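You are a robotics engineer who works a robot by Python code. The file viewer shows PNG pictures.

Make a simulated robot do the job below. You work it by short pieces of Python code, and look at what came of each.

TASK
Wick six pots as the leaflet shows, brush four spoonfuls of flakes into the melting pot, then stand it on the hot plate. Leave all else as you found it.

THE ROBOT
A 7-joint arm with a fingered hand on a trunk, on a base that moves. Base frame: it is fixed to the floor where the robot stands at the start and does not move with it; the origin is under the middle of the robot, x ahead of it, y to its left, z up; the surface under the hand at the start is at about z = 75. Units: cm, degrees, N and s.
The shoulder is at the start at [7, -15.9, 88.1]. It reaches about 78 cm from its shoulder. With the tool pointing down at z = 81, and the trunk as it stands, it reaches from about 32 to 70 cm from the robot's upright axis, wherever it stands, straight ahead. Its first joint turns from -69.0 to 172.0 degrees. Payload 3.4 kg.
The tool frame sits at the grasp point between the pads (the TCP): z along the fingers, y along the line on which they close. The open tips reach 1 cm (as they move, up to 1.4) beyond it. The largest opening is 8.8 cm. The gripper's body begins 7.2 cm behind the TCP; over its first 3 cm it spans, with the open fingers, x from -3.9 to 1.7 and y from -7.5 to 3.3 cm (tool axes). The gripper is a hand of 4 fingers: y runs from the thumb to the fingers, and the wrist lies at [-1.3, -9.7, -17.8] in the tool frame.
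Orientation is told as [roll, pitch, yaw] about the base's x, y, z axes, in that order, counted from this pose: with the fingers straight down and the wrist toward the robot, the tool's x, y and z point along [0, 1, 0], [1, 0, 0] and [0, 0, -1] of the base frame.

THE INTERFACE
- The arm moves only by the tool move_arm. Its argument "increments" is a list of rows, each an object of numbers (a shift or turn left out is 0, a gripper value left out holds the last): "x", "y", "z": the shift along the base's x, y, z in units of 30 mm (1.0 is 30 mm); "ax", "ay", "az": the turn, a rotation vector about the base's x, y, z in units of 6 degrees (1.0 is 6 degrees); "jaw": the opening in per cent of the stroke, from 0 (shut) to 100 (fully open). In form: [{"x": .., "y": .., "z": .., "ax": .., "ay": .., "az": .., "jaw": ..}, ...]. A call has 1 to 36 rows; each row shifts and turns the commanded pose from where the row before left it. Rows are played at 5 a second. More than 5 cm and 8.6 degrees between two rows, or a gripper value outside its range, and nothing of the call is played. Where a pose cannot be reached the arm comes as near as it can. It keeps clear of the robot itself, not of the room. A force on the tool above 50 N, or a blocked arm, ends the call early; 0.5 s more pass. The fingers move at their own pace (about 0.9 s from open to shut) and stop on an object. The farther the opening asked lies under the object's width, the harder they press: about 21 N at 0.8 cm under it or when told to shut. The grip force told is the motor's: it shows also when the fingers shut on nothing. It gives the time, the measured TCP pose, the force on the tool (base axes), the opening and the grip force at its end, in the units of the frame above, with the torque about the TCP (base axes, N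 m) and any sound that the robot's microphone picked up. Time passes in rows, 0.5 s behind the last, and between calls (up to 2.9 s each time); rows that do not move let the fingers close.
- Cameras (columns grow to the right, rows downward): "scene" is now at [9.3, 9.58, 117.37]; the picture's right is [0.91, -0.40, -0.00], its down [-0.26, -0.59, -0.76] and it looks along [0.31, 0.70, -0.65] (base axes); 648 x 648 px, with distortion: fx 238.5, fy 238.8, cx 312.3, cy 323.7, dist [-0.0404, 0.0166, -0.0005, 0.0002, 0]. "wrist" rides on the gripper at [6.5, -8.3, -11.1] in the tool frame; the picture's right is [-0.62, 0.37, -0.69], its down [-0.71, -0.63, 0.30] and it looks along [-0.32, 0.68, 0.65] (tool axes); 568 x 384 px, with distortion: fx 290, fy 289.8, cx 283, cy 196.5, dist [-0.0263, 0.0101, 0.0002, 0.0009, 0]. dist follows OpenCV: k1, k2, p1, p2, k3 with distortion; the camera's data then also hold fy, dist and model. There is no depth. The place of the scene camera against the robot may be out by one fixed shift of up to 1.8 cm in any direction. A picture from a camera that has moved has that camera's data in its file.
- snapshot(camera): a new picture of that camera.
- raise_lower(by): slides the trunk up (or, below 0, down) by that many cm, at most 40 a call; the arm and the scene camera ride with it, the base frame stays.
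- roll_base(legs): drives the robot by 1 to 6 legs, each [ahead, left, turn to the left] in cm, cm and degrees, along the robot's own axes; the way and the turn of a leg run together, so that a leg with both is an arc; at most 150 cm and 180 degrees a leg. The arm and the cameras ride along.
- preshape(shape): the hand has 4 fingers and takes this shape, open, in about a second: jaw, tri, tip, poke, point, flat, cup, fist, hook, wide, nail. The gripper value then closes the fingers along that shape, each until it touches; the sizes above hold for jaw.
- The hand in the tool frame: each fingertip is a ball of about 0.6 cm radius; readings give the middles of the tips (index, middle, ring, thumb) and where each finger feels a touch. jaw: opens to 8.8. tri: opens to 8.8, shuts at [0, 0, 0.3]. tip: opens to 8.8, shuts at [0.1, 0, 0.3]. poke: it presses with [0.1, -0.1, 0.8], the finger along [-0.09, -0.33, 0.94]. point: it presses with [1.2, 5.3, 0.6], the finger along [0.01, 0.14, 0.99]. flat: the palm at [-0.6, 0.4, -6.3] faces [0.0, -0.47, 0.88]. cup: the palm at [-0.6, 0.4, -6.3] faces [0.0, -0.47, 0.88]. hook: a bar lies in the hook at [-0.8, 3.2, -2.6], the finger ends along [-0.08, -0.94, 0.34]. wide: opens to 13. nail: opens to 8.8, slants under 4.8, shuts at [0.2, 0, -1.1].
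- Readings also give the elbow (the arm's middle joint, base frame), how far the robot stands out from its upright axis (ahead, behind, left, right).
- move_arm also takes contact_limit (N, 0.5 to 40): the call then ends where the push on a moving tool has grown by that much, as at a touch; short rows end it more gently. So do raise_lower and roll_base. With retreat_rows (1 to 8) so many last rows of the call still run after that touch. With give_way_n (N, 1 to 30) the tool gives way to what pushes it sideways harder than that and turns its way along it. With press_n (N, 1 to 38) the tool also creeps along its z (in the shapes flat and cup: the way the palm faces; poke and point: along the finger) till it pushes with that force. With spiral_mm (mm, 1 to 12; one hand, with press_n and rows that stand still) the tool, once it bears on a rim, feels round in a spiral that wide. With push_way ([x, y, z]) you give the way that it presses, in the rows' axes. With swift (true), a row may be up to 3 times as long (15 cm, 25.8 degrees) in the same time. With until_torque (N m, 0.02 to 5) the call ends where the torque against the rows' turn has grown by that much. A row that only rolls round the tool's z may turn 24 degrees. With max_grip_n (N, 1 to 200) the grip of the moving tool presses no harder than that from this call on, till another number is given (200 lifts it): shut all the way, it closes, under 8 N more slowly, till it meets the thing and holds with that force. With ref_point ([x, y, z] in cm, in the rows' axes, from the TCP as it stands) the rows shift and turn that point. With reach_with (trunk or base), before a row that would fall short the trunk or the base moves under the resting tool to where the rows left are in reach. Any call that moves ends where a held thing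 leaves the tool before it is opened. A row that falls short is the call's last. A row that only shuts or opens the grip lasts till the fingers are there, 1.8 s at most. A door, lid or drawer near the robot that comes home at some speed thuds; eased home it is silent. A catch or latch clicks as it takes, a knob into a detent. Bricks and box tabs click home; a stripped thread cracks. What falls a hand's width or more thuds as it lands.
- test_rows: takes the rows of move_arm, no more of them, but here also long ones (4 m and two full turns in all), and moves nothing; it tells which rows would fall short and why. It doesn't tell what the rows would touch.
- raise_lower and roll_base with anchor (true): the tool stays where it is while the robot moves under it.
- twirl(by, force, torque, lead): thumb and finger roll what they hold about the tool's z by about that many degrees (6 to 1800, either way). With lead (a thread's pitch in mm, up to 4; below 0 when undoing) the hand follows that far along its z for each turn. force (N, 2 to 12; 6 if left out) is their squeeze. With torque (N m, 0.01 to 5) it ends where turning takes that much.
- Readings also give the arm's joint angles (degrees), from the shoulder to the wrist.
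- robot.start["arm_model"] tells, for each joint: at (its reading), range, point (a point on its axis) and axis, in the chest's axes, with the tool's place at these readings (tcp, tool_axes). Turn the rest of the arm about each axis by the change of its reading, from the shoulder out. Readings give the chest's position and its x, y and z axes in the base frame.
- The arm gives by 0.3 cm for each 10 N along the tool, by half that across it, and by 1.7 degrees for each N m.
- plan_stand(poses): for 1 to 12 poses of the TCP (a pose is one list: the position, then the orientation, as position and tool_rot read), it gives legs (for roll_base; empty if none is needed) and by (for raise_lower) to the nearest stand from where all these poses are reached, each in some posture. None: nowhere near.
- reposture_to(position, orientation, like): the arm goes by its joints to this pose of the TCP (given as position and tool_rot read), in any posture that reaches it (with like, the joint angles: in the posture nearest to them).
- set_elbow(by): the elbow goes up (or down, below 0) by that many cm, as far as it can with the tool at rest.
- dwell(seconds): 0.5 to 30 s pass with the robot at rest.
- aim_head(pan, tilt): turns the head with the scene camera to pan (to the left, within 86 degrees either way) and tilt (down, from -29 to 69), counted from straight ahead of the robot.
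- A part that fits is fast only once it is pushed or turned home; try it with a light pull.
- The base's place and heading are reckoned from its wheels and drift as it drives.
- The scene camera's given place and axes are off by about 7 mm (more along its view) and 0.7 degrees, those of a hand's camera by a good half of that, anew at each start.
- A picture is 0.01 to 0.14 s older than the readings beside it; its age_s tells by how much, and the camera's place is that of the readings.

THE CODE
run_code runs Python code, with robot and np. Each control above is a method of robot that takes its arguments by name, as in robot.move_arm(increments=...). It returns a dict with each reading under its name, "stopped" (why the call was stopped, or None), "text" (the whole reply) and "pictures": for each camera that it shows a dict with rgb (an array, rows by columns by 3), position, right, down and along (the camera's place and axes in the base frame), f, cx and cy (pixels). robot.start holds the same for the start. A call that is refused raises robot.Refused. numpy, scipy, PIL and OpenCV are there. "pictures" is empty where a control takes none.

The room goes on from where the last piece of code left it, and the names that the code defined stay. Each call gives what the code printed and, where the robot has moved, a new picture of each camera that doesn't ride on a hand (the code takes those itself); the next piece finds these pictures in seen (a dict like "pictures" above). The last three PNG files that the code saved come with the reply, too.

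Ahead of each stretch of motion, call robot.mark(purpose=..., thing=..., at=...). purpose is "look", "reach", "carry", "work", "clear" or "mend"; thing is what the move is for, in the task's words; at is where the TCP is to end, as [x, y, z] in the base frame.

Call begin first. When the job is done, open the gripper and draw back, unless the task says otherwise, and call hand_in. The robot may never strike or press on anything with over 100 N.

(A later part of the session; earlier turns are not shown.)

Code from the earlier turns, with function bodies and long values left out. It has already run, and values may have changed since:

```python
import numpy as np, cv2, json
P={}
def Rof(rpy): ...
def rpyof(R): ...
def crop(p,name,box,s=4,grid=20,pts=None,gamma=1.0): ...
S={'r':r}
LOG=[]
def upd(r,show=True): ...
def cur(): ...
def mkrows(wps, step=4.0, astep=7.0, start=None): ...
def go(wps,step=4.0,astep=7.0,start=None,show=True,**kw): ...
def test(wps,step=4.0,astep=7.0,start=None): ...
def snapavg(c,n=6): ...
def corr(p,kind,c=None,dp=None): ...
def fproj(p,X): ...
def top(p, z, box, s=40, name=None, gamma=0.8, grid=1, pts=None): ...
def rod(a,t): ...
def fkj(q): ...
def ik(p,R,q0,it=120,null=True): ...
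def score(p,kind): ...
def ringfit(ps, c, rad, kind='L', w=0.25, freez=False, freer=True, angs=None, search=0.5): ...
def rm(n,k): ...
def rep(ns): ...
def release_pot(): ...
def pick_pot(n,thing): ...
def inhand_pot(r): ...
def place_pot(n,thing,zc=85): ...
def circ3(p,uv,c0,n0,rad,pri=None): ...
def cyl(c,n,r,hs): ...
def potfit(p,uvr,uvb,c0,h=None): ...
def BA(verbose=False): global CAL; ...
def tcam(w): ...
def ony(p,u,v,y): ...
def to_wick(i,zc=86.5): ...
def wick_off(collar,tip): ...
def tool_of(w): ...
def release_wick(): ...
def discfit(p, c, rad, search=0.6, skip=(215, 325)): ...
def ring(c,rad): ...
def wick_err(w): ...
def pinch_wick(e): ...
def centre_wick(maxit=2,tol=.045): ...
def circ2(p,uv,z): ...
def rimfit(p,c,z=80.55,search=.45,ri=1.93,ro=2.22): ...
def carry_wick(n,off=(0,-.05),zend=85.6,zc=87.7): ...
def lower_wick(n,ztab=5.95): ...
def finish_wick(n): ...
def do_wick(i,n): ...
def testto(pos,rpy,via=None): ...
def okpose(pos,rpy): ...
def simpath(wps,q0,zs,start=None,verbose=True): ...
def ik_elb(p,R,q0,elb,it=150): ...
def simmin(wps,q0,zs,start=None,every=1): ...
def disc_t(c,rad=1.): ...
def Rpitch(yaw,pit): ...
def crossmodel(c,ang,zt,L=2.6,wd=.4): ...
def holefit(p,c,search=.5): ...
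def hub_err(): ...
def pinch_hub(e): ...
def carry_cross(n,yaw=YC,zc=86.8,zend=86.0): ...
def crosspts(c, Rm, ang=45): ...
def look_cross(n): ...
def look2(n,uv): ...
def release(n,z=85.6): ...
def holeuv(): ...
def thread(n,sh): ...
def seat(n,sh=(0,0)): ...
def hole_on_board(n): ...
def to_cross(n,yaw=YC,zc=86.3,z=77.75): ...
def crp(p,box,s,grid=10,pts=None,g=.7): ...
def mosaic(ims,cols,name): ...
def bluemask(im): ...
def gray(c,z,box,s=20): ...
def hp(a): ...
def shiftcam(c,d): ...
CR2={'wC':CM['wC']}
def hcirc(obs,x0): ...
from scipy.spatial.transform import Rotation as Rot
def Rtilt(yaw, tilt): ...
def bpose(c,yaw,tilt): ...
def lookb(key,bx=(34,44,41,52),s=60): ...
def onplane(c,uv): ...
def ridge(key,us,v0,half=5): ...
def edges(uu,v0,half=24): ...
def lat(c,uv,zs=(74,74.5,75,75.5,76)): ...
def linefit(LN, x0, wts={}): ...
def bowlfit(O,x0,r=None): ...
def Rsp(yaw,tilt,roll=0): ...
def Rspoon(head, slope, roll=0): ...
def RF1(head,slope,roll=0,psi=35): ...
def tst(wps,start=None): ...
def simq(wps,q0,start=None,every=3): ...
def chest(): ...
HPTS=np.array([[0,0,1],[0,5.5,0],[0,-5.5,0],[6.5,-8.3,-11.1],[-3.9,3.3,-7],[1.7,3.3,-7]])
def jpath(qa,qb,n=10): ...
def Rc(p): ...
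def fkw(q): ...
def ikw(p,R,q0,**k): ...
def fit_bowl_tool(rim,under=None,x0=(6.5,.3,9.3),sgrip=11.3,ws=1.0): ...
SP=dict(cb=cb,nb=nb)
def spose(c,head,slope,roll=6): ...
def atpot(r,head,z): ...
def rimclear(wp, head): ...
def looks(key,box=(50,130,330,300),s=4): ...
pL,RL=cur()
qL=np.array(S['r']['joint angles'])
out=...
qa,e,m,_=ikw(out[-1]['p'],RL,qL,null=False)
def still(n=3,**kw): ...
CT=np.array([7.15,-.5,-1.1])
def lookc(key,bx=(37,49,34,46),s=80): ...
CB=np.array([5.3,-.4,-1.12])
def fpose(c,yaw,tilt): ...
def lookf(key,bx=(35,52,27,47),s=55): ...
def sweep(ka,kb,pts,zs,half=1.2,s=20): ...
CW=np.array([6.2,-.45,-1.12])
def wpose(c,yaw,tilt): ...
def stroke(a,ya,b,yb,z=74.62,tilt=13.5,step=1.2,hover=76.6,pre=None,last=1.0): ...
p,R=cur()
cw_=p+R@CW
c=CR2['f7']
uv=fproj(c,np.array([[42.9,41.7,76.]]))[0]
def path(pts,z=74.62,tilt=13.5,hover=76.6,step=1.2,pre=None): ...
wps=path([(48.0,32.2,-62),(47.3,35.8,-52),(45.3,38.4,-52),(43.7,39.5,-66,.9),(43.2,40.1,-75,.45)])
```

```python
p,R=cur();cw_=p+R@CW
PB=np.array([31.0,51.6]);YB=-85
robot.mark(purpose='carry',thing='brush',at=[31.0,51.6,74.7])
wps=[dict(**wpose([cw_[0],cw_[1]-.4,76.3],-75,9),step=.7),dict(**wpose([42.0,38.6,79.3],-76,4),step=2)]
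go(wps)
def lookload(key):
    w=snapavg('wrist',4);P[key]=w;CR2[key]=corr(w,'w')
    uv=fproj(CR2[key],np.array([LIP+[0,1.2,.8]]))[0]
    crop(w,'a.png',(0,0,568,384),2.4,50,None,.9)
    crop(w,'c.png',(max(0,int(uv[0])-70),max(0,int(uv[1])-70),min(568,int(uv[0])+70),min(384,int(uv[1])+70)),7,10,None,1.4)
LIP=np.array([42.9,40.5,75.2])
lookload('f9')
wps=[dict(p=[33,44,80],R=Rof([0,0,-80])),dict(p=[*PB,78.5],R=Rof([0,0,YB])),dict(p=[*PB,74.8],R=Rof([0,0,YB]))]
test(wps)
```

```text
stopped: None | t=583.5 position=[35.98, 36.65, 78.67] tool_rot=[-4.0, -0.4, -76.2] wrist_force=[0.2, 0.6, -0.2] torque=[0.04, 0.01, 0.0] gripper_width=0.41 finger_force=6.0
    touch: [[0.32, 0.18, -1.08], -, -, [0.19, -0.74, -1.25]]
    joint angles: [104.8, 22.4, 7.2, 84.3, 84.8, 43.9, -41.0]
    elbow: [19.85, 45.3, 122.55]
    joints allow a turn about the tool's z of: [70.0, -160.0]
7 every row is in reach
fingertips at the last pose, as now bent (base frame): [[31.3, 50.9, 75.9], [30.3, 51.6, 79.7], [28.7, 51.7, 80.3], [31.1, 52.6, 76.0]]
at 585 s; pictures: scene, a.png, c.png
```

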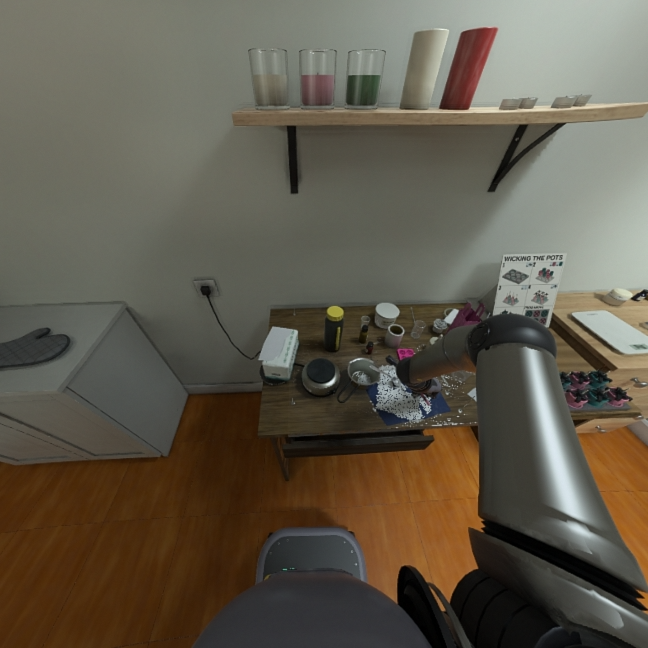

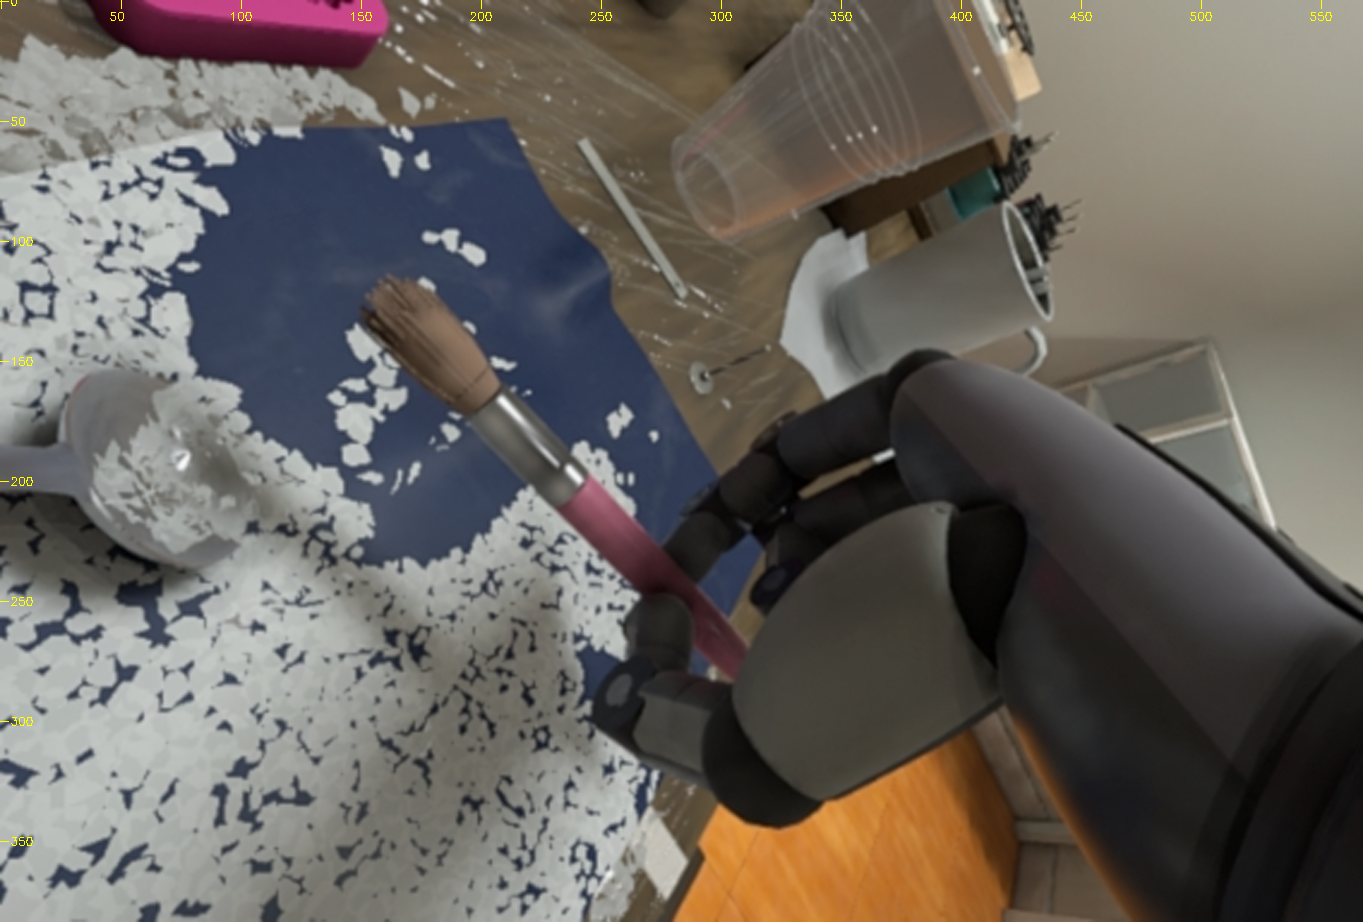

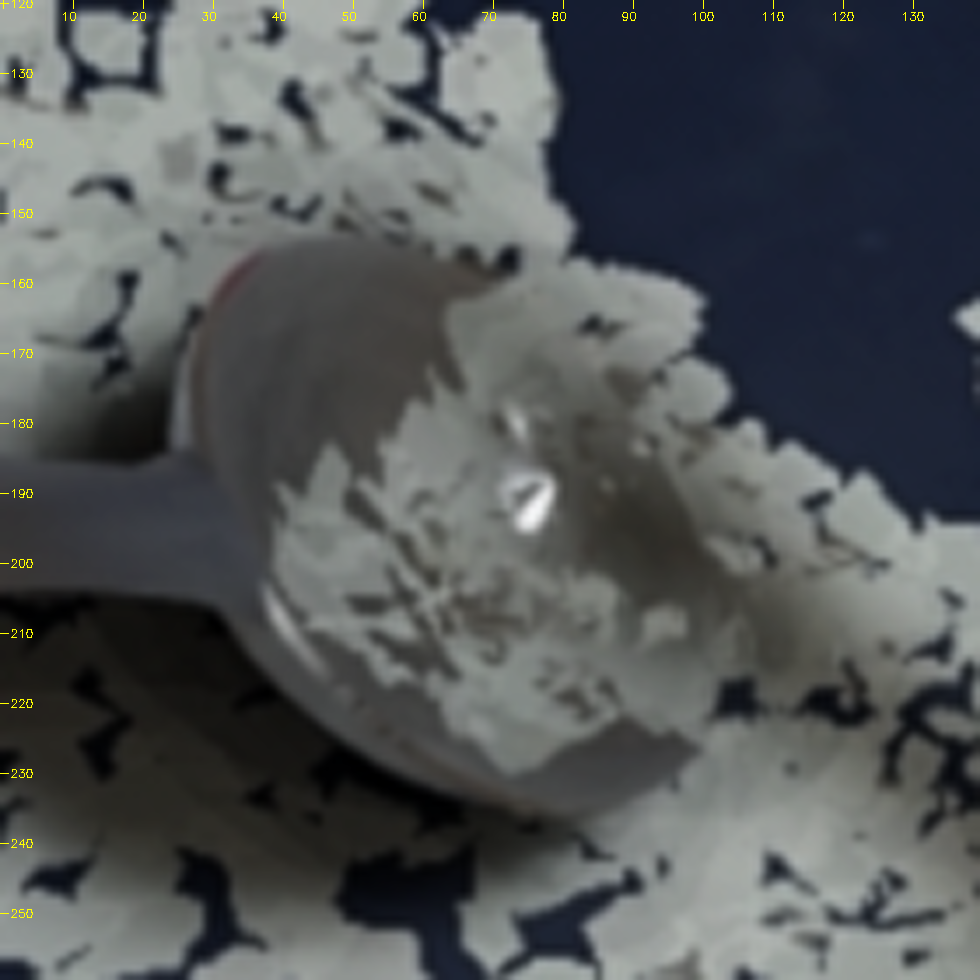

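```python
Rp_=Rof([0,0,YB])
wps=[dict(p=[32.5,44,79.3],R=Rof([0,0,-80]),step=3.5),dict(p=[*PB,77.3],R=Rp_,step=3),dict(p=[*PB,75.3],R=Rp_,step=1.0),dict(p=[*PB,74.8],R=Rp_,step=.25),dict(p=[*PB,74.8],R=Rp_,n=2)]
go(wps)
print(S['r']['fingertips'])
w=snapavg('wrist',3);P['k1']=w;CR2['k1']=corr(w,'w');print(tool_of(w)[0])
crop(w,'a.png',(0,0,568,384),2.4,50,fproj(tcam(w),np.array([CT,CT+[.6,0,0],CB,[3.1,-.32,-1.12]])),.7)
```

```text
stopped: None | t=590.8 position=[30.91, 51.57, 74.76] tool_rot=[0.0, 0.0, -85.1] wrist_force=[0.2, -0.5, 0.1] torque=[-0.03, -0.01, -0.02] gripper_width=0.41 finger_force=6.2
    mean force: [-0.09, 0.17, 0.35]
    touch: [[0.24, 0.18, -1.09], -, -, [0.2, -0.7, -1.16]]
    joint angles: [98.4, 7.5, 17.3, 93.0, 86.1, 54.5, -11.1]
    elbow: [22.15, 52.86, 119.99]
    joints allow a turn about the tool's z of: [260.0, -300.0]
[[0.21, 0.62, -1.09], [-0.67, -0.21, -4.91], [-2.16, -0.39, -5.51], [0.24, -1.08, -1.25]]
[30.93 51.49 74.8 ]
at 591 s; pictures: scene, a.png
```

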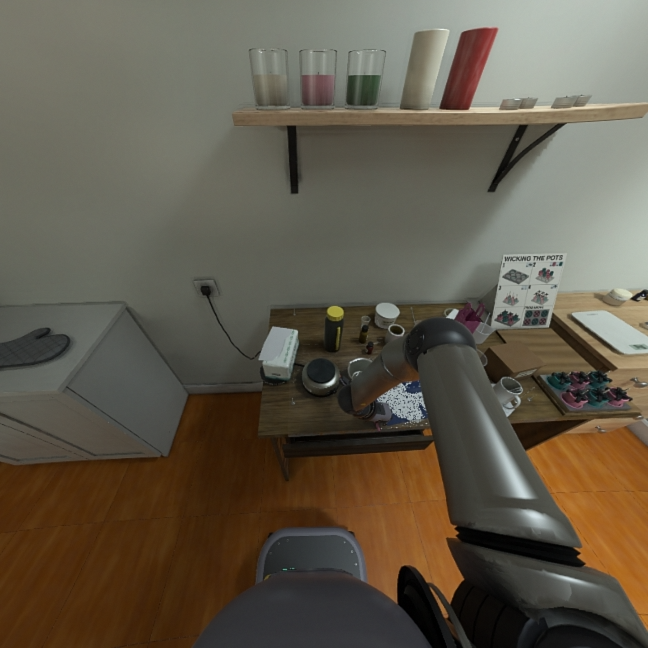

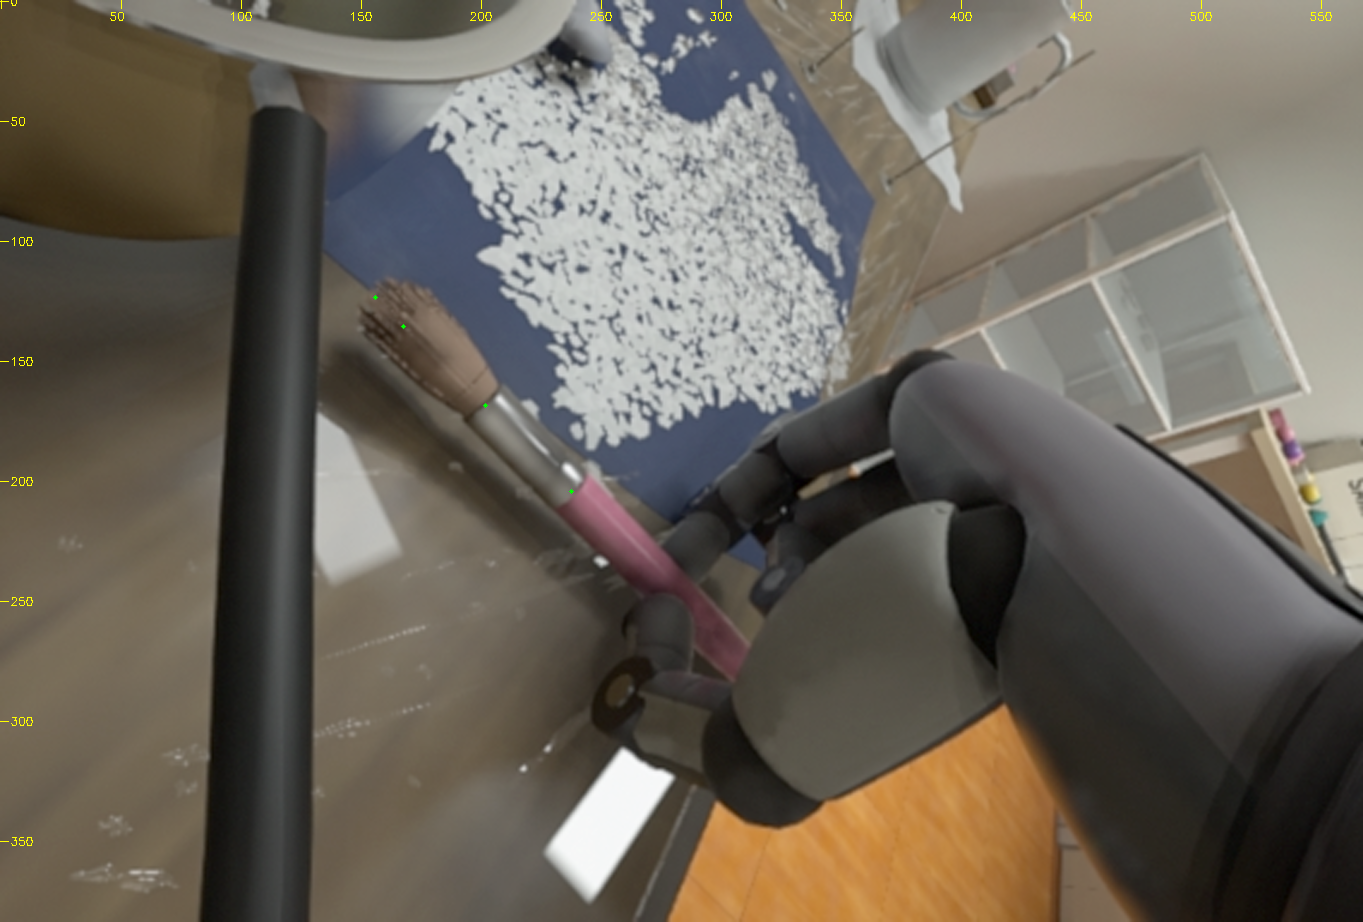

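```python
r=upd(robot.move_arm(increments=[dict(z=-.22/3),dict(z=0),dict(z=0),dict(z=0)]));print(r['position'])
robot.mark(purpose='clear',thing='brush',at=[31,51.6,80])
r=upd(robot.move_arm(increments=[dict(jaw=7),dict(jaw=12),dict(jaw=17),dict(jaw=22),dict(z=.5/3),dict(z=1.5/3),dict(z=2.5/3)]))
w=snapavg('wrist',3);P['k2']=w;CR2['k2']=corr(w,'w');print(tool_of(w)[0])
crop(w,'a.png',(0,0,568,384),2.4,50,None,.7)
top(CR2['k2'],75.5,(25,42,44,58),60,'b.png',.8,grid=1)
```

```text
stopped: None | t=595.3 position=[30.82, 51.53, 74.58] tool_rot=[0.0, 0.0, -85.1] wrist_force=[0.0, 0.0, -0.4] torque=[-0.03, -0.03, -0.01] gripper_width=0.41 finger_force=5.7
    mean force: [-0.17, -0.02, -0.09]
    touch: [[0.25, 0.17, -1.07], -, -, [0.26, -0.76, -1.2]]
    joint angles: [98.1, 7.4, 17.4, 92.7, 86.1, 54.5, -11.1]
    elbow: [22.02, 52.79, 119.78]
    joints allow a turn about the tool's z of: [260.0, -300.0]
[30.82, 51.53, 74.58]
stopped: None | t=597.7 position=[30.89, 51.5, 79.1] tool_rot=[0.1, 0.0, -85.1] wrist_force=[-0.5, -0.2, -0.6] torque=[-0.02, -0.01, 0.03] gripper_width=2.03 finger_force=0.0
    joint angles: [106.6, 8.7, 17.4, 100.2, 88.2, 55.4, -12.2]
    elbow: [21.62, 52.23, 124.27]
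    joints allow a turn about the tool's z of: [260.0, -120.0]
[30.98 51.39 79.1 ]
at 598 s; pictures: scene, a.png, b.png
```

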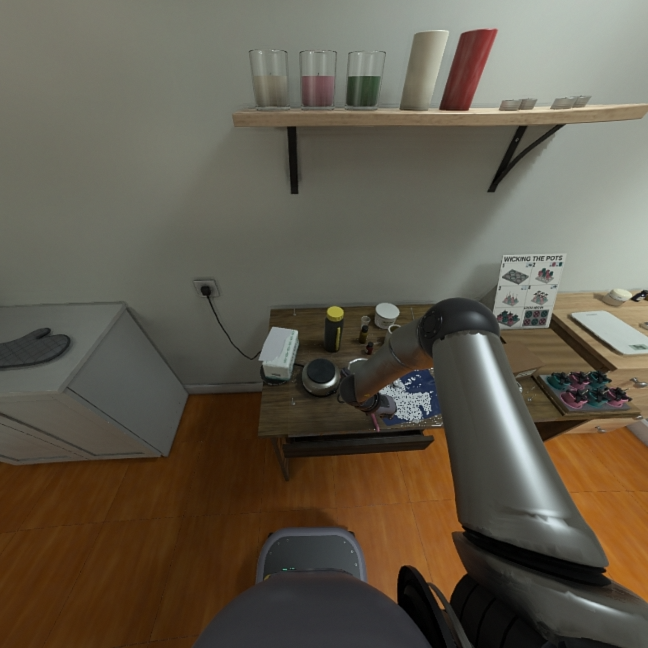

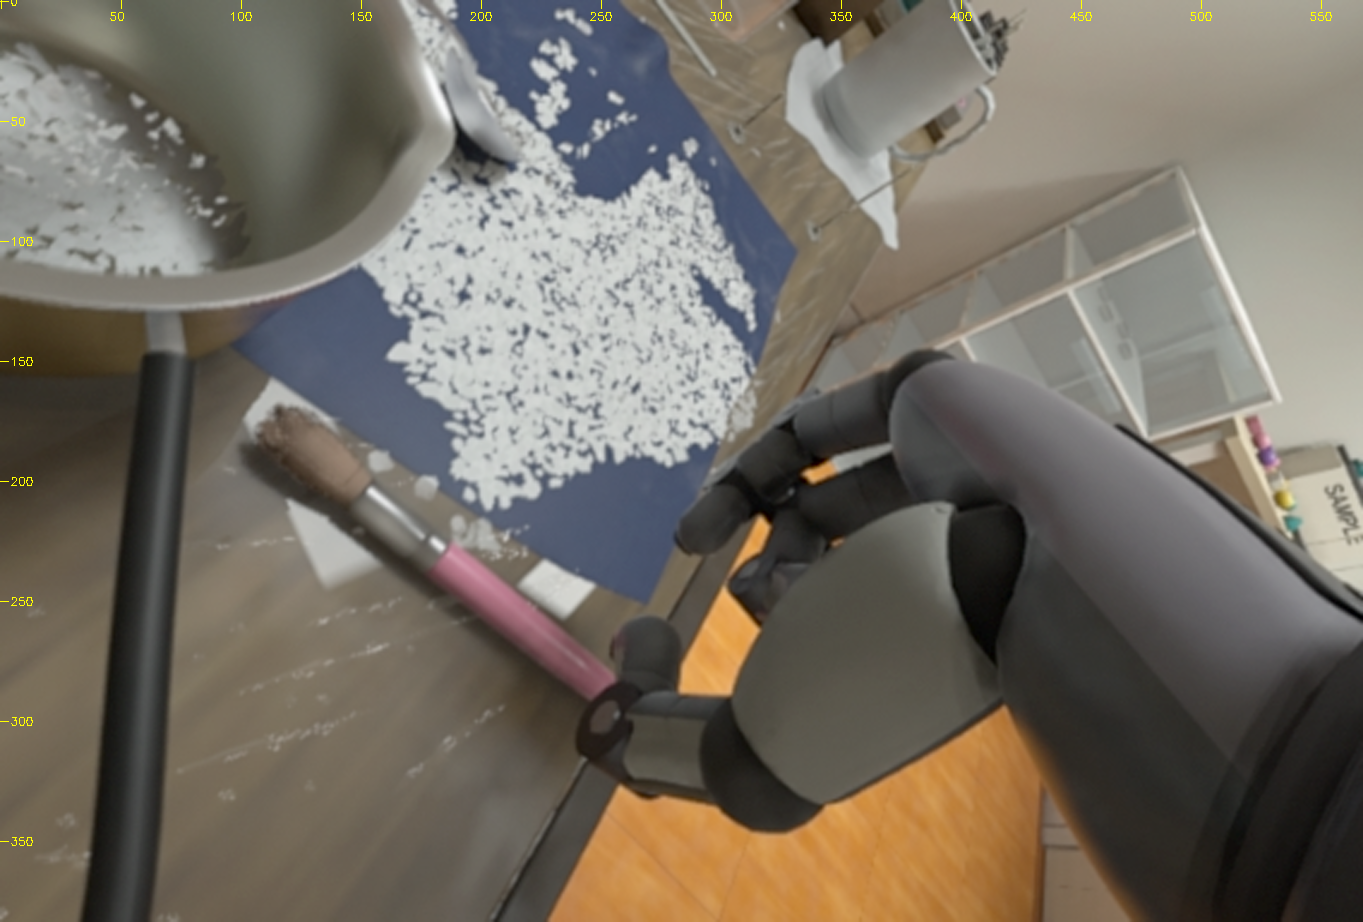

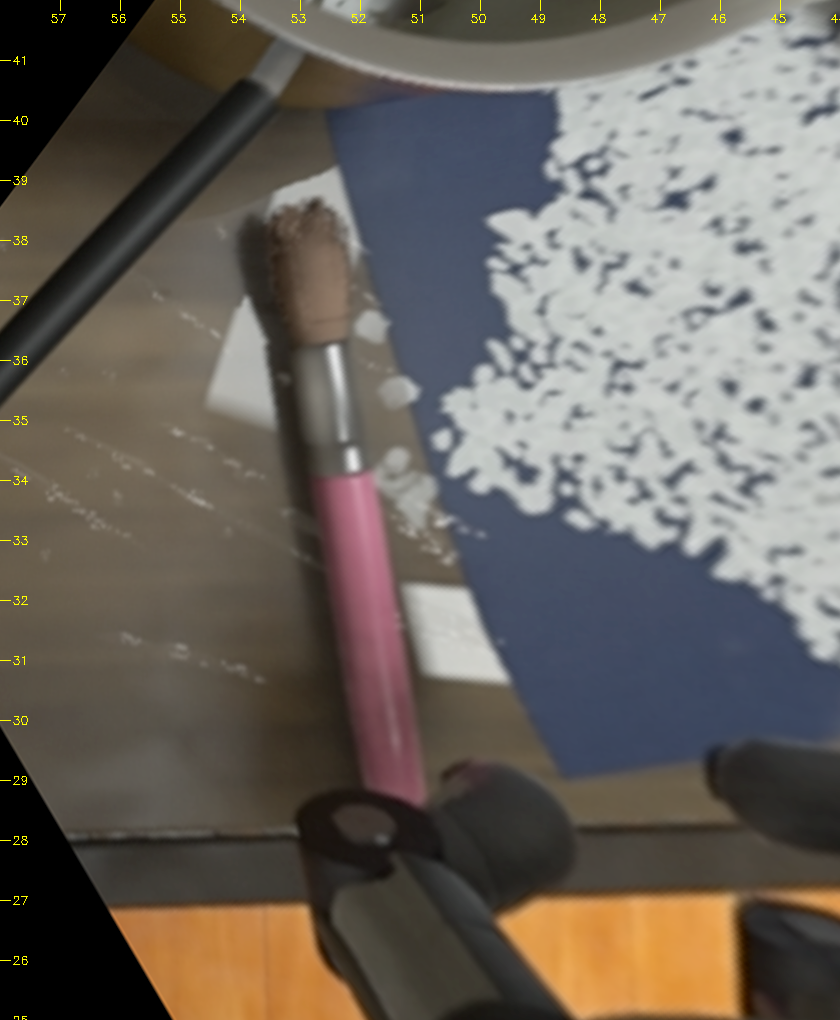

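```python
for w_ in out: print({k:(np.round(v,2) if k=='p' else np.round(rpyof(v),1) if k=='R' else v) for k,v in w_.items()})
print(pL,RL,qL,qa,SP)
for l in LOG[202:212]: print(l['t'],l['position'],l['tool_rot'],l['gripper_width'],l['finger_force'],l['joint angles'],l['fingertips'],l.get('touch'))
```

```text
{'p': array([43.69, 52.79, 83.85]), 'step': 0.8}
{'p': array([42.84, 54.1 , 85.03]), 'step': 1.7}
{'p': array([40.95, 55.49, 89.75]), 'step': 2.5}
[44.43 51.63 83.25] [[-0.85  0.16  0.5 ]
 [-0.35  0.53 -0.77]
 [-0.39 -0.83 -0.4 ]] [ 46.7  34.5 115.   86.3  21.   77.7 123.1] [ 49.06  35.   116.43 101.69  23.    93.37 126.59] {'cb': array([6.85, 0.75, 9.31]), 'nb': array([-0.02, -0.99,  0.16])}
438.5 [18.41, 56.66, 76.76] [165.1, 70.4, -6.4] 7.8 0.1 [8.8, 54.9, 86.7, 105.9, -73.9, 71.1, 120.8] [[0.01, 4.6, 0.3], [-0.84, -0.36, -3.63], [-2.13, -0.56, -4.67], [0.01, -4.92, 0.15]] None
440.4 [21.4, 58.18, 73.35] [165.1, 70.3, -6.4] 1.95 0.0 [12.0, 47.0, 86.8, 94.8, -72.1, 68.2, 123.5] [[0.0, 1.65, 0.3], [-0.66, -0.32, -3.92], [-2.08, -0.62, -4.58], [-0.04, -1.69, 0.3]] None
442.4 [23.41, 58.94, 73.45] [157.0, 71.2, -14.6] 1.67 0.1 [12.8, 45.9, 89.5, 95.3, -67.8, 65.7, 117.7] [[0.14, 1.14, 0.29], [-0.7, -0.27, -4.04], [-2.11, -0.54, -4.7], [0.07, -1.45, 0.28]] [[0.3, 1.6, 0.71], None, None, None]
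443.8 [23.53, 58.93, 73.33] [157.1, 71.3, -14.5] 0.02 13.8 [12.9, 45.8, 89.5, 95.3, -67.8, 65.6, 117.7] [[0.09, 0.4, 0.29], [-0.72, -0.3, -4.18], [-2.13, -0.58, -4.99], [-0.04, -0.49, 0.19]] [[0.12, 0.04, 0.3], None, None, [0.01, -0.08, 0.2]]
448.1 [43.15, 52.3, 87.5] [-34.8, 64.9, 84.1] 0.02 13.8 [44.3, 30.1, 124.0, 90.3, 16.8, 93.3, 110.3] [[0.09, 0.4, 0.29], [-0.65, -0.25, -4.93], [-2.09, -0.39, -5.52], [-0.04, -0.49, 0.19]] [[0.11, 0.07, 0.28], None, None, [0.04, -0.08, 0.24]]
451.4 [44.44, 51.62, 83.26] [-44.3, 56.1, 73.1] 0.02 14.1 [46.7, 34.5, 115.0, 86.2, 21.0, 77.7, 123.1] [[0.09, 0.4, 0.29], [-0.65, -0.25, -4.93], [-2.09, -0.39, -5.52], [-0.04, -0.49, 0.19]] [[0.18, 0.1, 0.31], None, None, [-0.04, -0.01, 0.26]]
454.2 [44.43, 51.63, 83.25] [-44.3, 56.1, 73.1] 1.89 0.1 [46.7, 34.5, 115.0, 86.3, 21.0, 77.7, 123.1] [[-0.07, 1.38, 0.34], [-0.69, -0.32, -4.09], [-2.07, -0.66, -4.74], [0.02, -1.48, 0.28]] None
457.0 [41.08, 55.35, 89.67] [-44.3, 56.1, 73.1] 1.93 0.0 [49.4, 35.4, 115.8, 101.3, 23.3, 92.5, 126.8] [[-0.07, 1.38, 0.34], [-0.65, -0.46, -4.0], [-2.07, -0.66, -4.74], [0.02, -1.48, 0.28]] None
460.8 [32.84, 39.08, 82.43] [0.3, 0.0, -8.5] 1.94 0.1 [122.5, 56.8, 6.2, 108.0, 11.9, 24.6, -62.0] [[-0.07, 1.38, 0.34], [-0.65, -0.46, -4.0], [-2.07, -0.66, -4.74], [0.02, -1.48, 0.28]] None
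461.8 [32.82, 39.08, 82.4] [0.3, 0.0, -8.6] 8.02 0.0 [122.4, 56.8, 6.2, 108.1, 11.9, 24.6, -61.9] [[0.65, 4.89, 0.25], [-0.89, 4.52, 0.33], [-2.07, -0.66, -4.74], [0.02, -4.82, 0.27]] None
at 598 s; pictures: none, as the robot has not moved
```

```python
q=np.array(S['r']['joint angles']);QV=np.array([49.4,35.4,115.8,101.3,23.3,92.5,126.8]);PV=np.array([41.08,55.35,89.67])
print(HPTS);jpath(q,QV,12)
# alternative: a lower, nearer via
for pv in ([38.5,57.5,89.7],[39,57,88]):
    r_=ikw(np.array(pv),RL,QV);print(pv,r_[0],r_[1]);jpath(q,r_[0],8)
```

```text
[[  0.    0.    1. ]
 [  0.    5.5   0. ]
 [  0.   -5.5   0. ]
 [  6.5  -8.3 -11.1]
 [ -3.9   3.3  -7. ]
 [  1.7   3.3  -7. ]]
0.0 tcp [31. 52. 79.] cam [37. 60. 90.] wr [29. 61. 97.] elb [ 22.  52. 124.] minz 78.3 maxx 36.7
0.1 tcp [31. 56. 78.] cam [36. 63. 90.] wr [28. 64. 96.] elb [ 22.  51. 122.] minz 76.8 maxx 35.9
0.2 tcp [30. 61. 77.] cam [35. 66. 91.] wr [26. 67. 96.] elb [ 22.  51. 120.] minz 76.0 maxx 35.3
0.2 tcp [31. 64. 77.] cam [35. 68. 92.] wr [26. 69. 96.] elb [ 22.  50. 118.] minz 75.5 maxx 34.8
0.3 tcp [31. 67. 78.] cam [34. 68. 93.] wr [25. 71. 97.] elb [ 21.  49. 116.] minz 75.5 maxx 34.4
0.4 tcp [33. 70. 79.] cam [34. 68. 94.] wr [25. 73. 98.] elb [ 21.  48. 114.] minz 76.1 maxx 34.9
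0.5 tcp [34. 71. 81.] cam [34. 68. 96.] wr [26. 73. 99.] elb [ 20.  48. 112.] minz 77.1 maxx 36.8
0.6 tcp [36. 71. 83.] cam [33. 66. 97.] wr [ 26.  73. 100.] elb [ 19.  47. 110.] minz 78.3 maxx 38.7
0.7 tcp [37. 69. 84.] cam [32. 64. 98.] wr [ 27.  73. 102.] elb [ 18.  46. 109.] minz 79.7 maxx 40.3
0.8 tcp [39. 67. 86.] cam [31. 63. 98.] wr [ 28.  72. 103.] elb [ 17.  45. 107.] minz 81.1 maxx 41.4
0.8 tcp [40. 64. 87.] cam [30. 61. 99.] wr [ 30.  70. 104.] elb [ 16.  44. 106.] minz 82.5 maxx 41.8
0.9 tcp [41. 60. 89.] cam [29. 59. 99.] wr [ 31.  67. 105.] elb [ 15.  43. 105.] minz 83.8 maxx 41.6
1.0 tcp [41. 55. 90.] cam [29. 57. 98.] wr [ 32.  64. 105.] elb [ 13.  42. 104.] minz 85.1 maxx 42.0
[38.5, 57.5, 89.7] [ 60.54  37.63  99.65 106.4   30.62  92.48 139.57] 2.195992273911192e-14
0.0 tcp [31. 52. 79.] cam [37. 60. 90.] wr [29. 61. 97.] elb [ 22.  52. 124.] minz 78.3 maxx 36.7
0.1 tcp [30. 57. 78.] cam [36. 63. 91.] wr [27. 65. 96.] elb [ 22.  51. 122.] minz 76.8 maxx 35.7
0.2 tcp [31. 61. 78.] cam [35. 65. 92.] wr [26. 68. 96.] elb [ 22.  50. 119.] minz 76.2 maxx 34.8
0.4 tcp [32. 64. 79.] cam [34. 65. 94.] wr [25. 70. 97.] elb [ 21.  48. 117.] minz 76.2 maxx 34.0
0.5 tcp [33. 66. 80.] cam [33. 64. 96.] wr [25. 71. 99.] elb [ 20.  47. 114.] minz 77.0 maxx 36.1
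0.6 tcp [35. 66. 83.] cam [31. 63. 97.] wr [ 26.  71. 100.] elb [ 19.  45. 112.] minz 78.5 maxx 38.0
0.8 tcp [36. 65. 85.] cam [29. 61. 98.] wr [ 27.  71. 102.] elb [ 18.  44. 110.] minz 80.4 maxx 39.0
0.9 tcp [38. 62. 88.] cam [27. 60. 99.] wr [ 28.  69. 104.] elb [ 17.  42. 109.] minz 82.6 maxx 38.9
1.0 tcp [38. 58. 90.] cam [26. 59. 98.] wr [ 29.  66. 105.] elb [ 15.  41. 108.] minz 85.1 maxx 39.4
[39, 57, 88] [ 57.62  37.29 100.88 103.84  28.18  90.22 138.2 ] 2.2251786274872294e-14
0.0 tcp [31. 52. 79.] cam [37. 60. 90.] wr [29. 61. 97.] elb [ 22.  52. 124.] minz 78.3 maxx 36.7
0.1 tcp [31. 57. 78.] cam [36. 63. 90.] wr [27. 65. 96.] elb [ 22.  51. 121.] minz 76.6 maxx 35.8
0.2 tcp [31. 62. 77.] cam [35. 65. 92.] wr [26. 68. 96.] elb [ 22.  50. 119.] minz 75.7 maxx 34.9
0.4 tcp [32. 65. 78.] cam [34. 65. 93.] wr [25. 70. 97.] elb [ 21.  48. 116.] minz 75.6 maxx 34.2
0.5 tcp [33. 67. 80.] cam [33. 65. 95.] wr [25. 71. 98.] elb [ 20.  47. 114.] minz 76.3 maxx 36.3
0.6 tcp [35. 67. 82.] cam [31. 63. 96.] wr [26. 71. 99.] elb [ 19.  46. 112.] minz 77.6 maxx 38.3
0.8 tcp [37. 65. 84.] cam [29. 61. 97.] wr [ 27.  71. 101.] elb [ 18.  44. 110.] minz 79.3 maxx 39.4
0.9 tcp [38. 61. 86.] cam [28. 60. 97.] wr [ 28.  69. 102.] elb [ 16.  43. 108.] minz 81.2 maxx 39.4
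1.0 tcp [39. 57. 88.] cam [27. 59. 97.] wr [ 30.  66. 104.] elb [ 15.  41. 106.] minz 83.4 maxx 39.9
at 598 s; pictures: none, as the robot has not moved
```

```python
p,R=cur()
print(Rot.from_matrix(RL@R.T).as_rotvec(degrees=True))
wps=[dict(p=[31.5,51.5,84],R=R),dict(p=[35,53,89.5],R=Rot.from_rotvec(Rot.from_matrix(RL@R.T).as_rotvec()*.4).as_matrix()@R),dict(p=PV,R=RL)]
print(len(mkrows(wps,4,8)));print(robot.test_rows(increments=mkrows(wps,4,8))['text'])
try: print(simq(wps))
except Exception as e: print(e)
r_=ikw(np.array([33,47,88.]),R,q);print(r_[0]);jpath(r_[0],QV,10)
```

```text
[  50.86  -83.16 -148.59]
25
every row is in reach
fingertips at the last pose, as now bent (base frame): [[40.6, 57.1, 88.6], [39.7, 58.6, 91.7], [40.5, 59.5, 92.8], [40.1, 55.3, 91.4]]
simq() missing 1 required positional argument: 'q0'
[119.68  25.02  21.7  106.4   85.9   65.26 -25.57]
0.0 tcp [33. 47. 88.] cam [39. 56. 99.] wr [ 31.  57. 106.] elb [ 18.  45. 129.] minz 87.0 maxx 38.7
0.1 tcp [34. 52. 86.] cam [39. 59. 99.] wr [ 30.  60. 104.] elb [ 19.  45. 126.] minz 85.4 maxx 39.0
0.2 tcp [36. 56. 85.] cam [39. 62. 99.] wr [ 30.  63. 104.] elb [ 19.  45. 124.] minz 84.4 maxx 39.0
0.3 tcp [37. 60. 85.] cam [ 39.  63. 100.] wr [ 29.  66. 103.] elb [ 20.  44. 121.] minz 83.5 maxx 38.6
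0.4 tcp [38. 63. 86.] cam [ 38.  64. 101.] wr [ 29.  68. 104.] elb [ 20.  44. 118.] minz 83.1 maxx 39.7
0.5 tcp [39. 65. 87.] cam [ 37.  63. 102.] wr [ 29.  69. 104.] elb [ 19.  44. 115.] minz 83.2 maxx 41.3
0.6 tcp [40. 65. 88.] cam [ 35.  62. 102.] wr [ 29.  70. 104.] elb [ 19.  44. 113.] minz 83.5 maxx 42.6
0.7 tcp [41. 64. 89.] cam [ 34.  61. 102.] wr [ 29.  70. 105.] elb [ 18.  43. 110.] minz 84.0 maxx 43.3
0.8 tcp [41. 62. 90.] cam [ 32.  59. 101.] wr [ 30.  69. 105.] elb [ 17.  43. 108.] minz 84.5 maxx 43.2
0.9 tcp [42. 59. 90.] cam [ 30.  58. 100.] wr [ 31.  67. 105.] elb [ 15.  42. 106.] minz 84.9 maxx 42.2
1.0 tcp [41. 55. 90.] cam [29. 57. 98.] wr [ 32.  64. 105.] elb [ 13.  42. 104.] minz 85.1 maxx 42.0
at 601 s; pictures: scene
```

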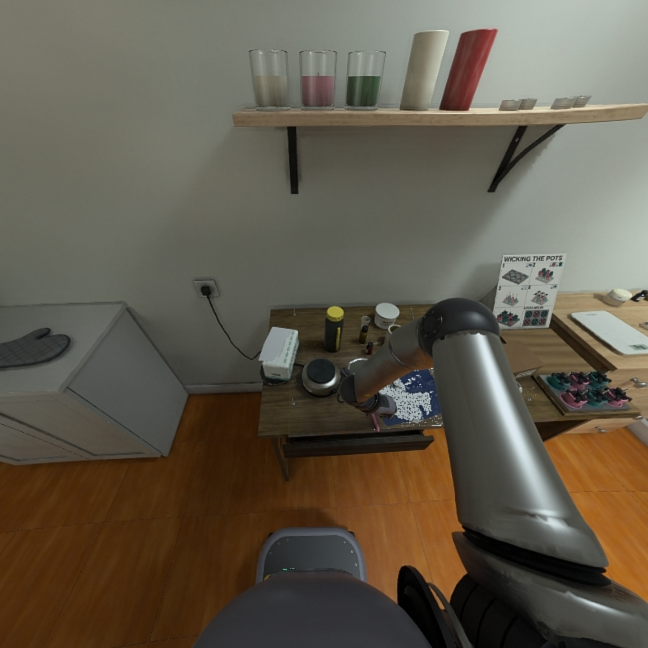

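```python
def toSpoon(pv=PV,Rv=RL):
    p,R=cur();rv=Rot.from_matrix(Rv@R.T).as_rotvec()
    if rv[2]>0: rv=rv*(1-2*np.pi/np.linalg.norm(rv))
    Rm=lambda f: Rot.from_rotvec(rv*f).as_matrix()@R
    return [dict(p=[p[0]+.3,p[1],84],R=Rm(.09),jaw=20),dict(p=[35,53,89.5],R=Rm(.45),jaw=20),dict(p=pv,R=Rv,jaw=20)]
wps=toSpoon()
simq(wps,q)
for w_ in wps:
    H=np.array(w_['p'])+HPTS@w_['R'].T;print(np.round(H).tolist())
```

```text
[31. 52. 81.] [109  10  18 103  89  55  -9] e0.0 elb [ 22.  52. 125.] wr [29. 61. 99.]
[32. 52. 85.] [117  15  19 108  93  55   2] e0.0 elb [ 20.  50. 129.] wr [ 29.  61. 103.]
[33. 52. 86.] [119  18  20 109  95  53  15] e0.0 elb [ 19.  49. 130.] wr [ 30.  60. 105.]
[34. 52. 88.] [122  20  21 110  96  50  30] e0.0 elb [ 19.  48. 131.] wr [ 30.  60. 106.]
[35. 53. 89.] [124  21  22 111  95  47  46] e0.0 elb [ 18.  47. 131.] wr [ 30.  60. 108.]
[36. 53. 90.] [124  20  22 111  93  43  65] e0.0 elb [ 18.  47. 132.] wr [ 30.  60. 108.]
[37. 54. 90.] [124  19  22 111  87  40  87] e0.0 elb [ 18.  48. 131.] wr [ 30.  61. 108.]
[38. 54. 90.] [122  18  23 110  80  39 110] e0.0 elb [ 19.  49. 131.] wr [ 30.  61. 107.]
[39. 55. 90.] [120  17  25 108  73  41 132] e0.0 elb [ 19.  49. 130.] wr [ 30.  62. 106.]
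[40. 55. 90.] [117  16  27 105  68  45 152] e0.0 elb [ 20.  50. 129.] wr [ 31.  64. 106.]
[41. 55. 90.] [114  16  30 101  65  50 170] e0.0 elb [ 20.  50. 128.] wr [ 32.  65. 105.]
[[31.0, 52.0, 83.0], [30.0, 46.0, 84.0], [32.0, 57.0, 84.0], [37.0, 58.0, 96.0], [26.0, 48.0, 90.0], [31.0, 48.0, 91.0]]
[[36.0, 53.0, 89.0], [31.0, 51.0, 86.0], [39.0, 55.0, 93.0], [35.0, 51.0, 105.0], [27.0, 55.0, 92.0], [29.0, 50.0, 93.0]]
[[42.0, 55.0, 89.0], [42.0, 58.0, 85.0], [40.0, 52.0, 94.0], [29.0, 57.0, 98.0], [41.0, 64.0, 91.0], [37.0, 62.0, 89.0]]
at 601 s; pictures: none, as the robot has not moved
```

```python
robot.mark(purpose='reach',thing='spoon',at=[44.4,51.6,83.25])
upd(robot.preshape(shape='tip'),False)
p,R=cur()
go([dict(p=[32.5,48.5,90.],R=Rof([0,0,-97]),jaw=20,step=3.2)])
q=np.array(S['r']['joint angles']);jpath(q,QV,8)
```

```text
stopped: None | t=604.0 position=[32.6, 48.42, 89.92] tool_rot=[0.1, 0.3, -97.1] wrist_force=[-0.5, 0.3, 0.5] torque=[0.04, -0.01, 0.0] gripper_width=2.19 finger_force=6.3
    joint angles: [123.3, 17.7, 19.3, 103.6, 102.2, 65.1, -23.0]
    elbow: [18.24, 48.17, 131.2]
    joints allow a turn about the tool's z of: [260.0, -300.0]
0.0 tcp [33. 48. 90.] cam [ 40.  56. 101.] wr [ 33.  58. 108.] elb [ 18.  48. 131.] minz 89.1 maxx 40.1
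0.1 tcp [34. 54. 87.] cam [ 40.  60. 100.] wr [ 31.  63. 105.] elb [ 20.  47. 128.] minz 86.2 maxx 39.7
0.2 tcp [35. 60. 86.] cam [ 39.  63. 100.] wr [ 30.  67. 104.] elb [ 20.  47. 124.] minz 84.3 maxx 38.9
0.4 tcp [36. 64. 86.] cam [ 38.  65. 101.] wr [ 29.  69. 104.] elb [ 21.  46. 120.] minz 83.1 maxx 38.0
0.5 tcp [37. 67. 86.] cam [ 37.  65. 102.] wr [ 29.  71. 104.] elb [ 20.  45. 116.] minz 82.9 maxx 40.0
0.6 tcp [39. 67. 88.] cam [ 35.  63. 102.] wr [ 29.  71. 105.] elb [ 19.  45. 113.] minz 83.3 maxx 41.8
0.8 tcp [40. 65. 89.] cam [ 33.  61. 102.] wr [ 30.  70. 106.] elb [ 18.  44. 109.] minz 84.0 maxx 42.7
0.9 tcp [41. 61. 90.] cam [ 30.  59. 100.] wr [ 31.  68. 106.] elb [ 16.  43. 106.] minz 84.6 maxx 42.3
1.0 tcp [41. 55. 90.] cam [29. 57. 98.] wr [ 32.  64. 105.] elb [ 13.  42. 104.] minz 85.1 maxx 42.0
at 604 s; pictures: scene
```

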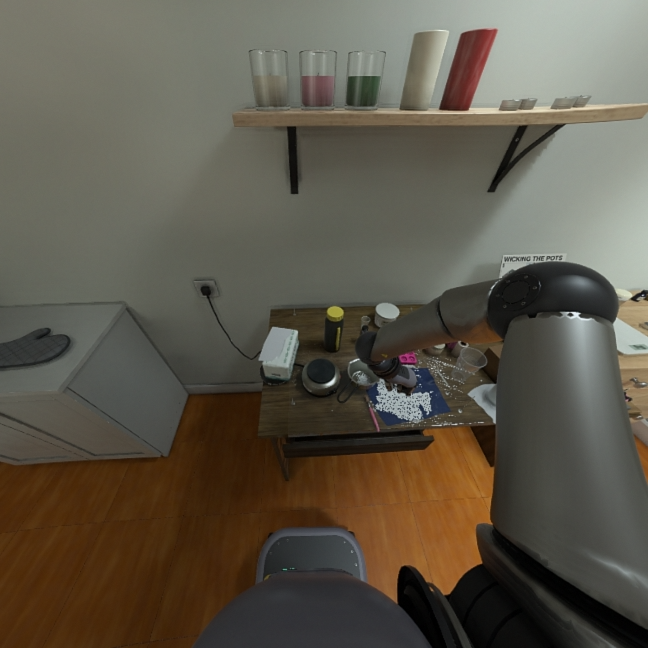

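```python
upd(robot.reposture_to(position=[float(v) for v in PV],orientation=[float(v) for v in rpyof(RL)],like=[float(v) for v in QV]))
go([dict(p=[42.84,54.1,85.03],R=RL,jaw=20,step=2.5)])
w=snapavg('wrist',4);P['p1']=w;CR2['p1']=corr(w,'w');print(tool_of(w)[0])
crop(w,'a.png',(0,0,568,384),2.4,50,None,.9)
crop(w,'b.png',(50,130,330,300),4.5,20,None,.9)
```

```text
stopped: None | t=610.3 position=[41.03, 55.23, 89.66] tool_rot=[-44.5, 56.0, 72.8] wrist_force=[-0.6, 0.1, 0.1] torque=[0.01, 0.04, 0.01] gripper_width=1.94 finger_force=0.1
    joint angles: [50.6, 36.1, 114.3, 101.3, 24.2, 91.9, 127.7]
    elbow: [13.15, 41.45, 104.58]
stopped: None | t=611.7 position=[42.84, 53.98, 85.11] tool_rot=[-44.4, 55.9, 73.1] wrist_force=[0.1, -0.4, 0.3] torque=[0.03, 0.0, 0.0] gripper_width=1.94 finger_force=0.0
    joint angles: [48.8, 34.5, 112.0, 92.0, 22.0, 83.0, 127.2]
    elbow: [12.82, 42.23, 103.84]
    joints allow a turn about the tool's z of: [60.0, -110.0]
[42.65 54.01 85.  ]
at 612 s; pictures: scene, a.png, b.png
```

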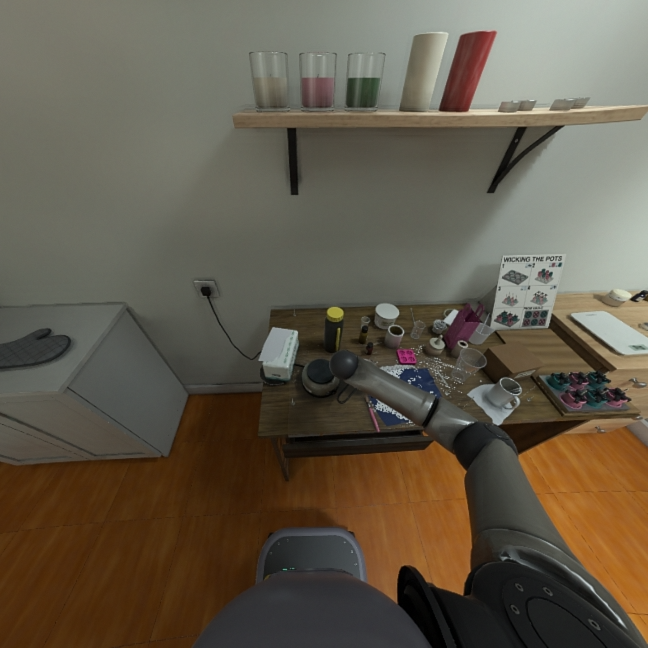

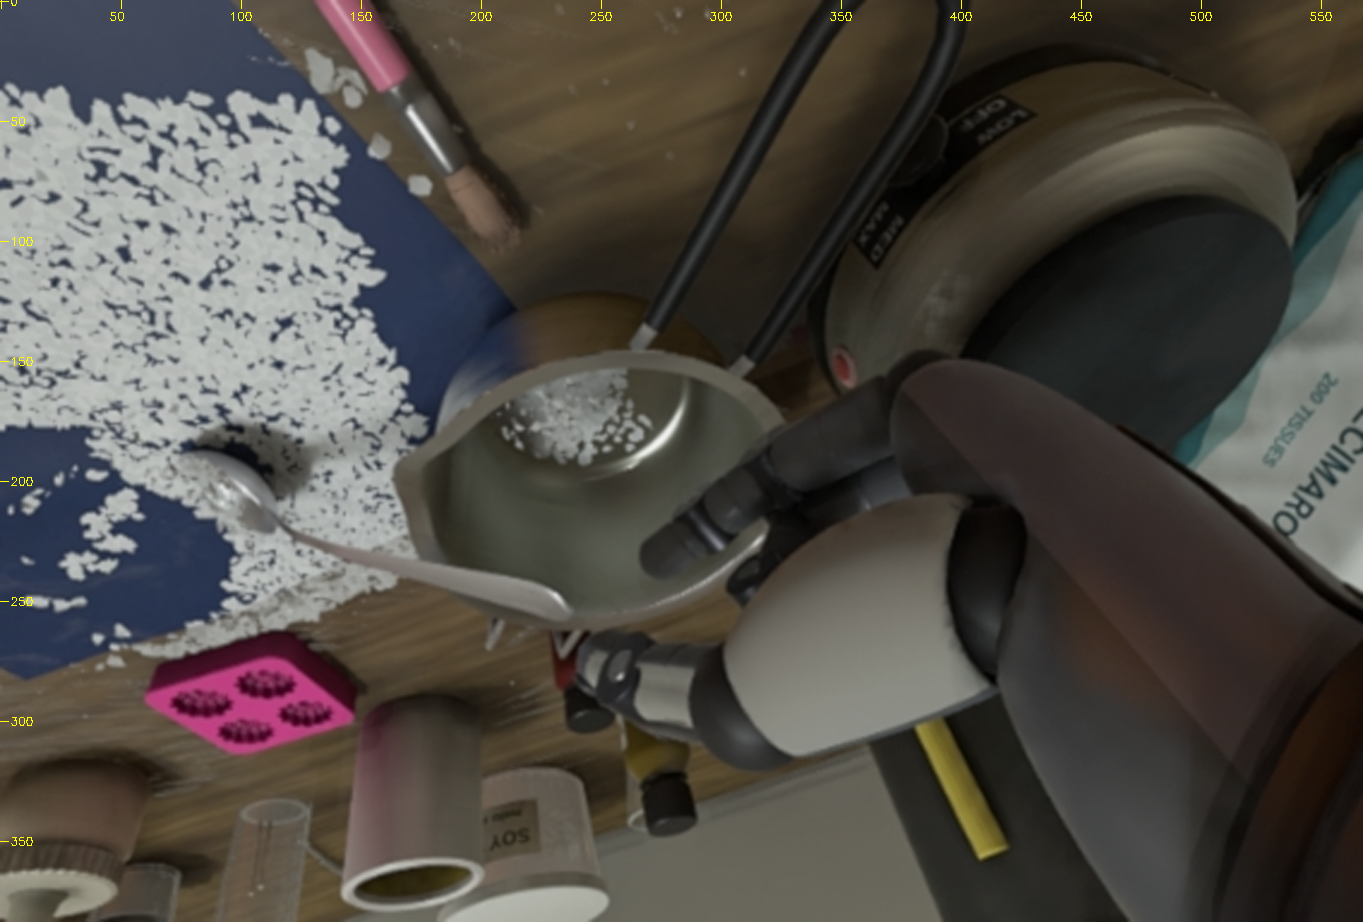

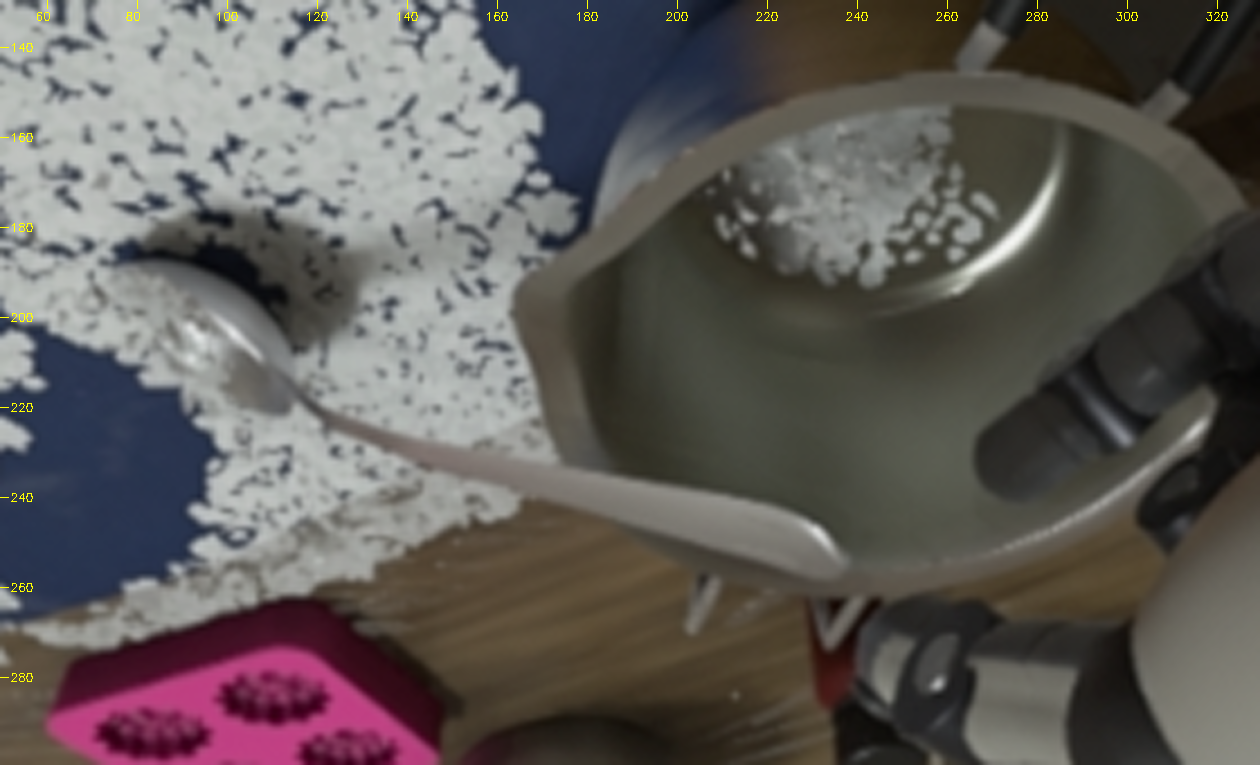

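```python
def spoonpts(p,R,off=(0,0,0)):
    dT=np.array([np.sin(np.radians(35)),0,np.cos(np.radians(35))]);lT=np.array([dT[2],0,-dT[0]]);g=np.array([.05,0,.28])
    n=SP['nb']/np.linalg.norm(SP['nb']);e1=np.cross(n,[1,0,0]);e1/=np.linalg.norm(e1);e2=np.cross(n,e1);t=np.linspace(0,2*np.pi,24,endpoint=False)
    X=np.vstack([SP['cb']+1.77*(np.outer(np.cos(t),e1)+np.outer(np.sin(t),e2)),[g,g+.55*lT,g-.55*lT,g-dT,g+2*dT+.5*lT,g+2*dT-.5*lT,g+4*dT]])
    return np.array(p)+X@R.T+off
crop(P['p1'],'a.png',(60,160,260,280),7,10,fproj(CR2['p1'],spoonpts(pL,RL)),.9)
for k,nm in(('w2','b.png'),('w3','c.png')):
    pt,Rt=tool_of(P[k]);print(k,pt,P[k].get('t'))
    crop(P[k],nm,(80,160,300,280),6,10,fproj(corr(P[k],'w'),spoonpts(pt,Rt)),.9)
```

```text
w2 [44.28 51.59 83.01] None
w3 [44.28 51.6  83.02] None
at 612 s; pictures: a.png, b.png, c.png
```

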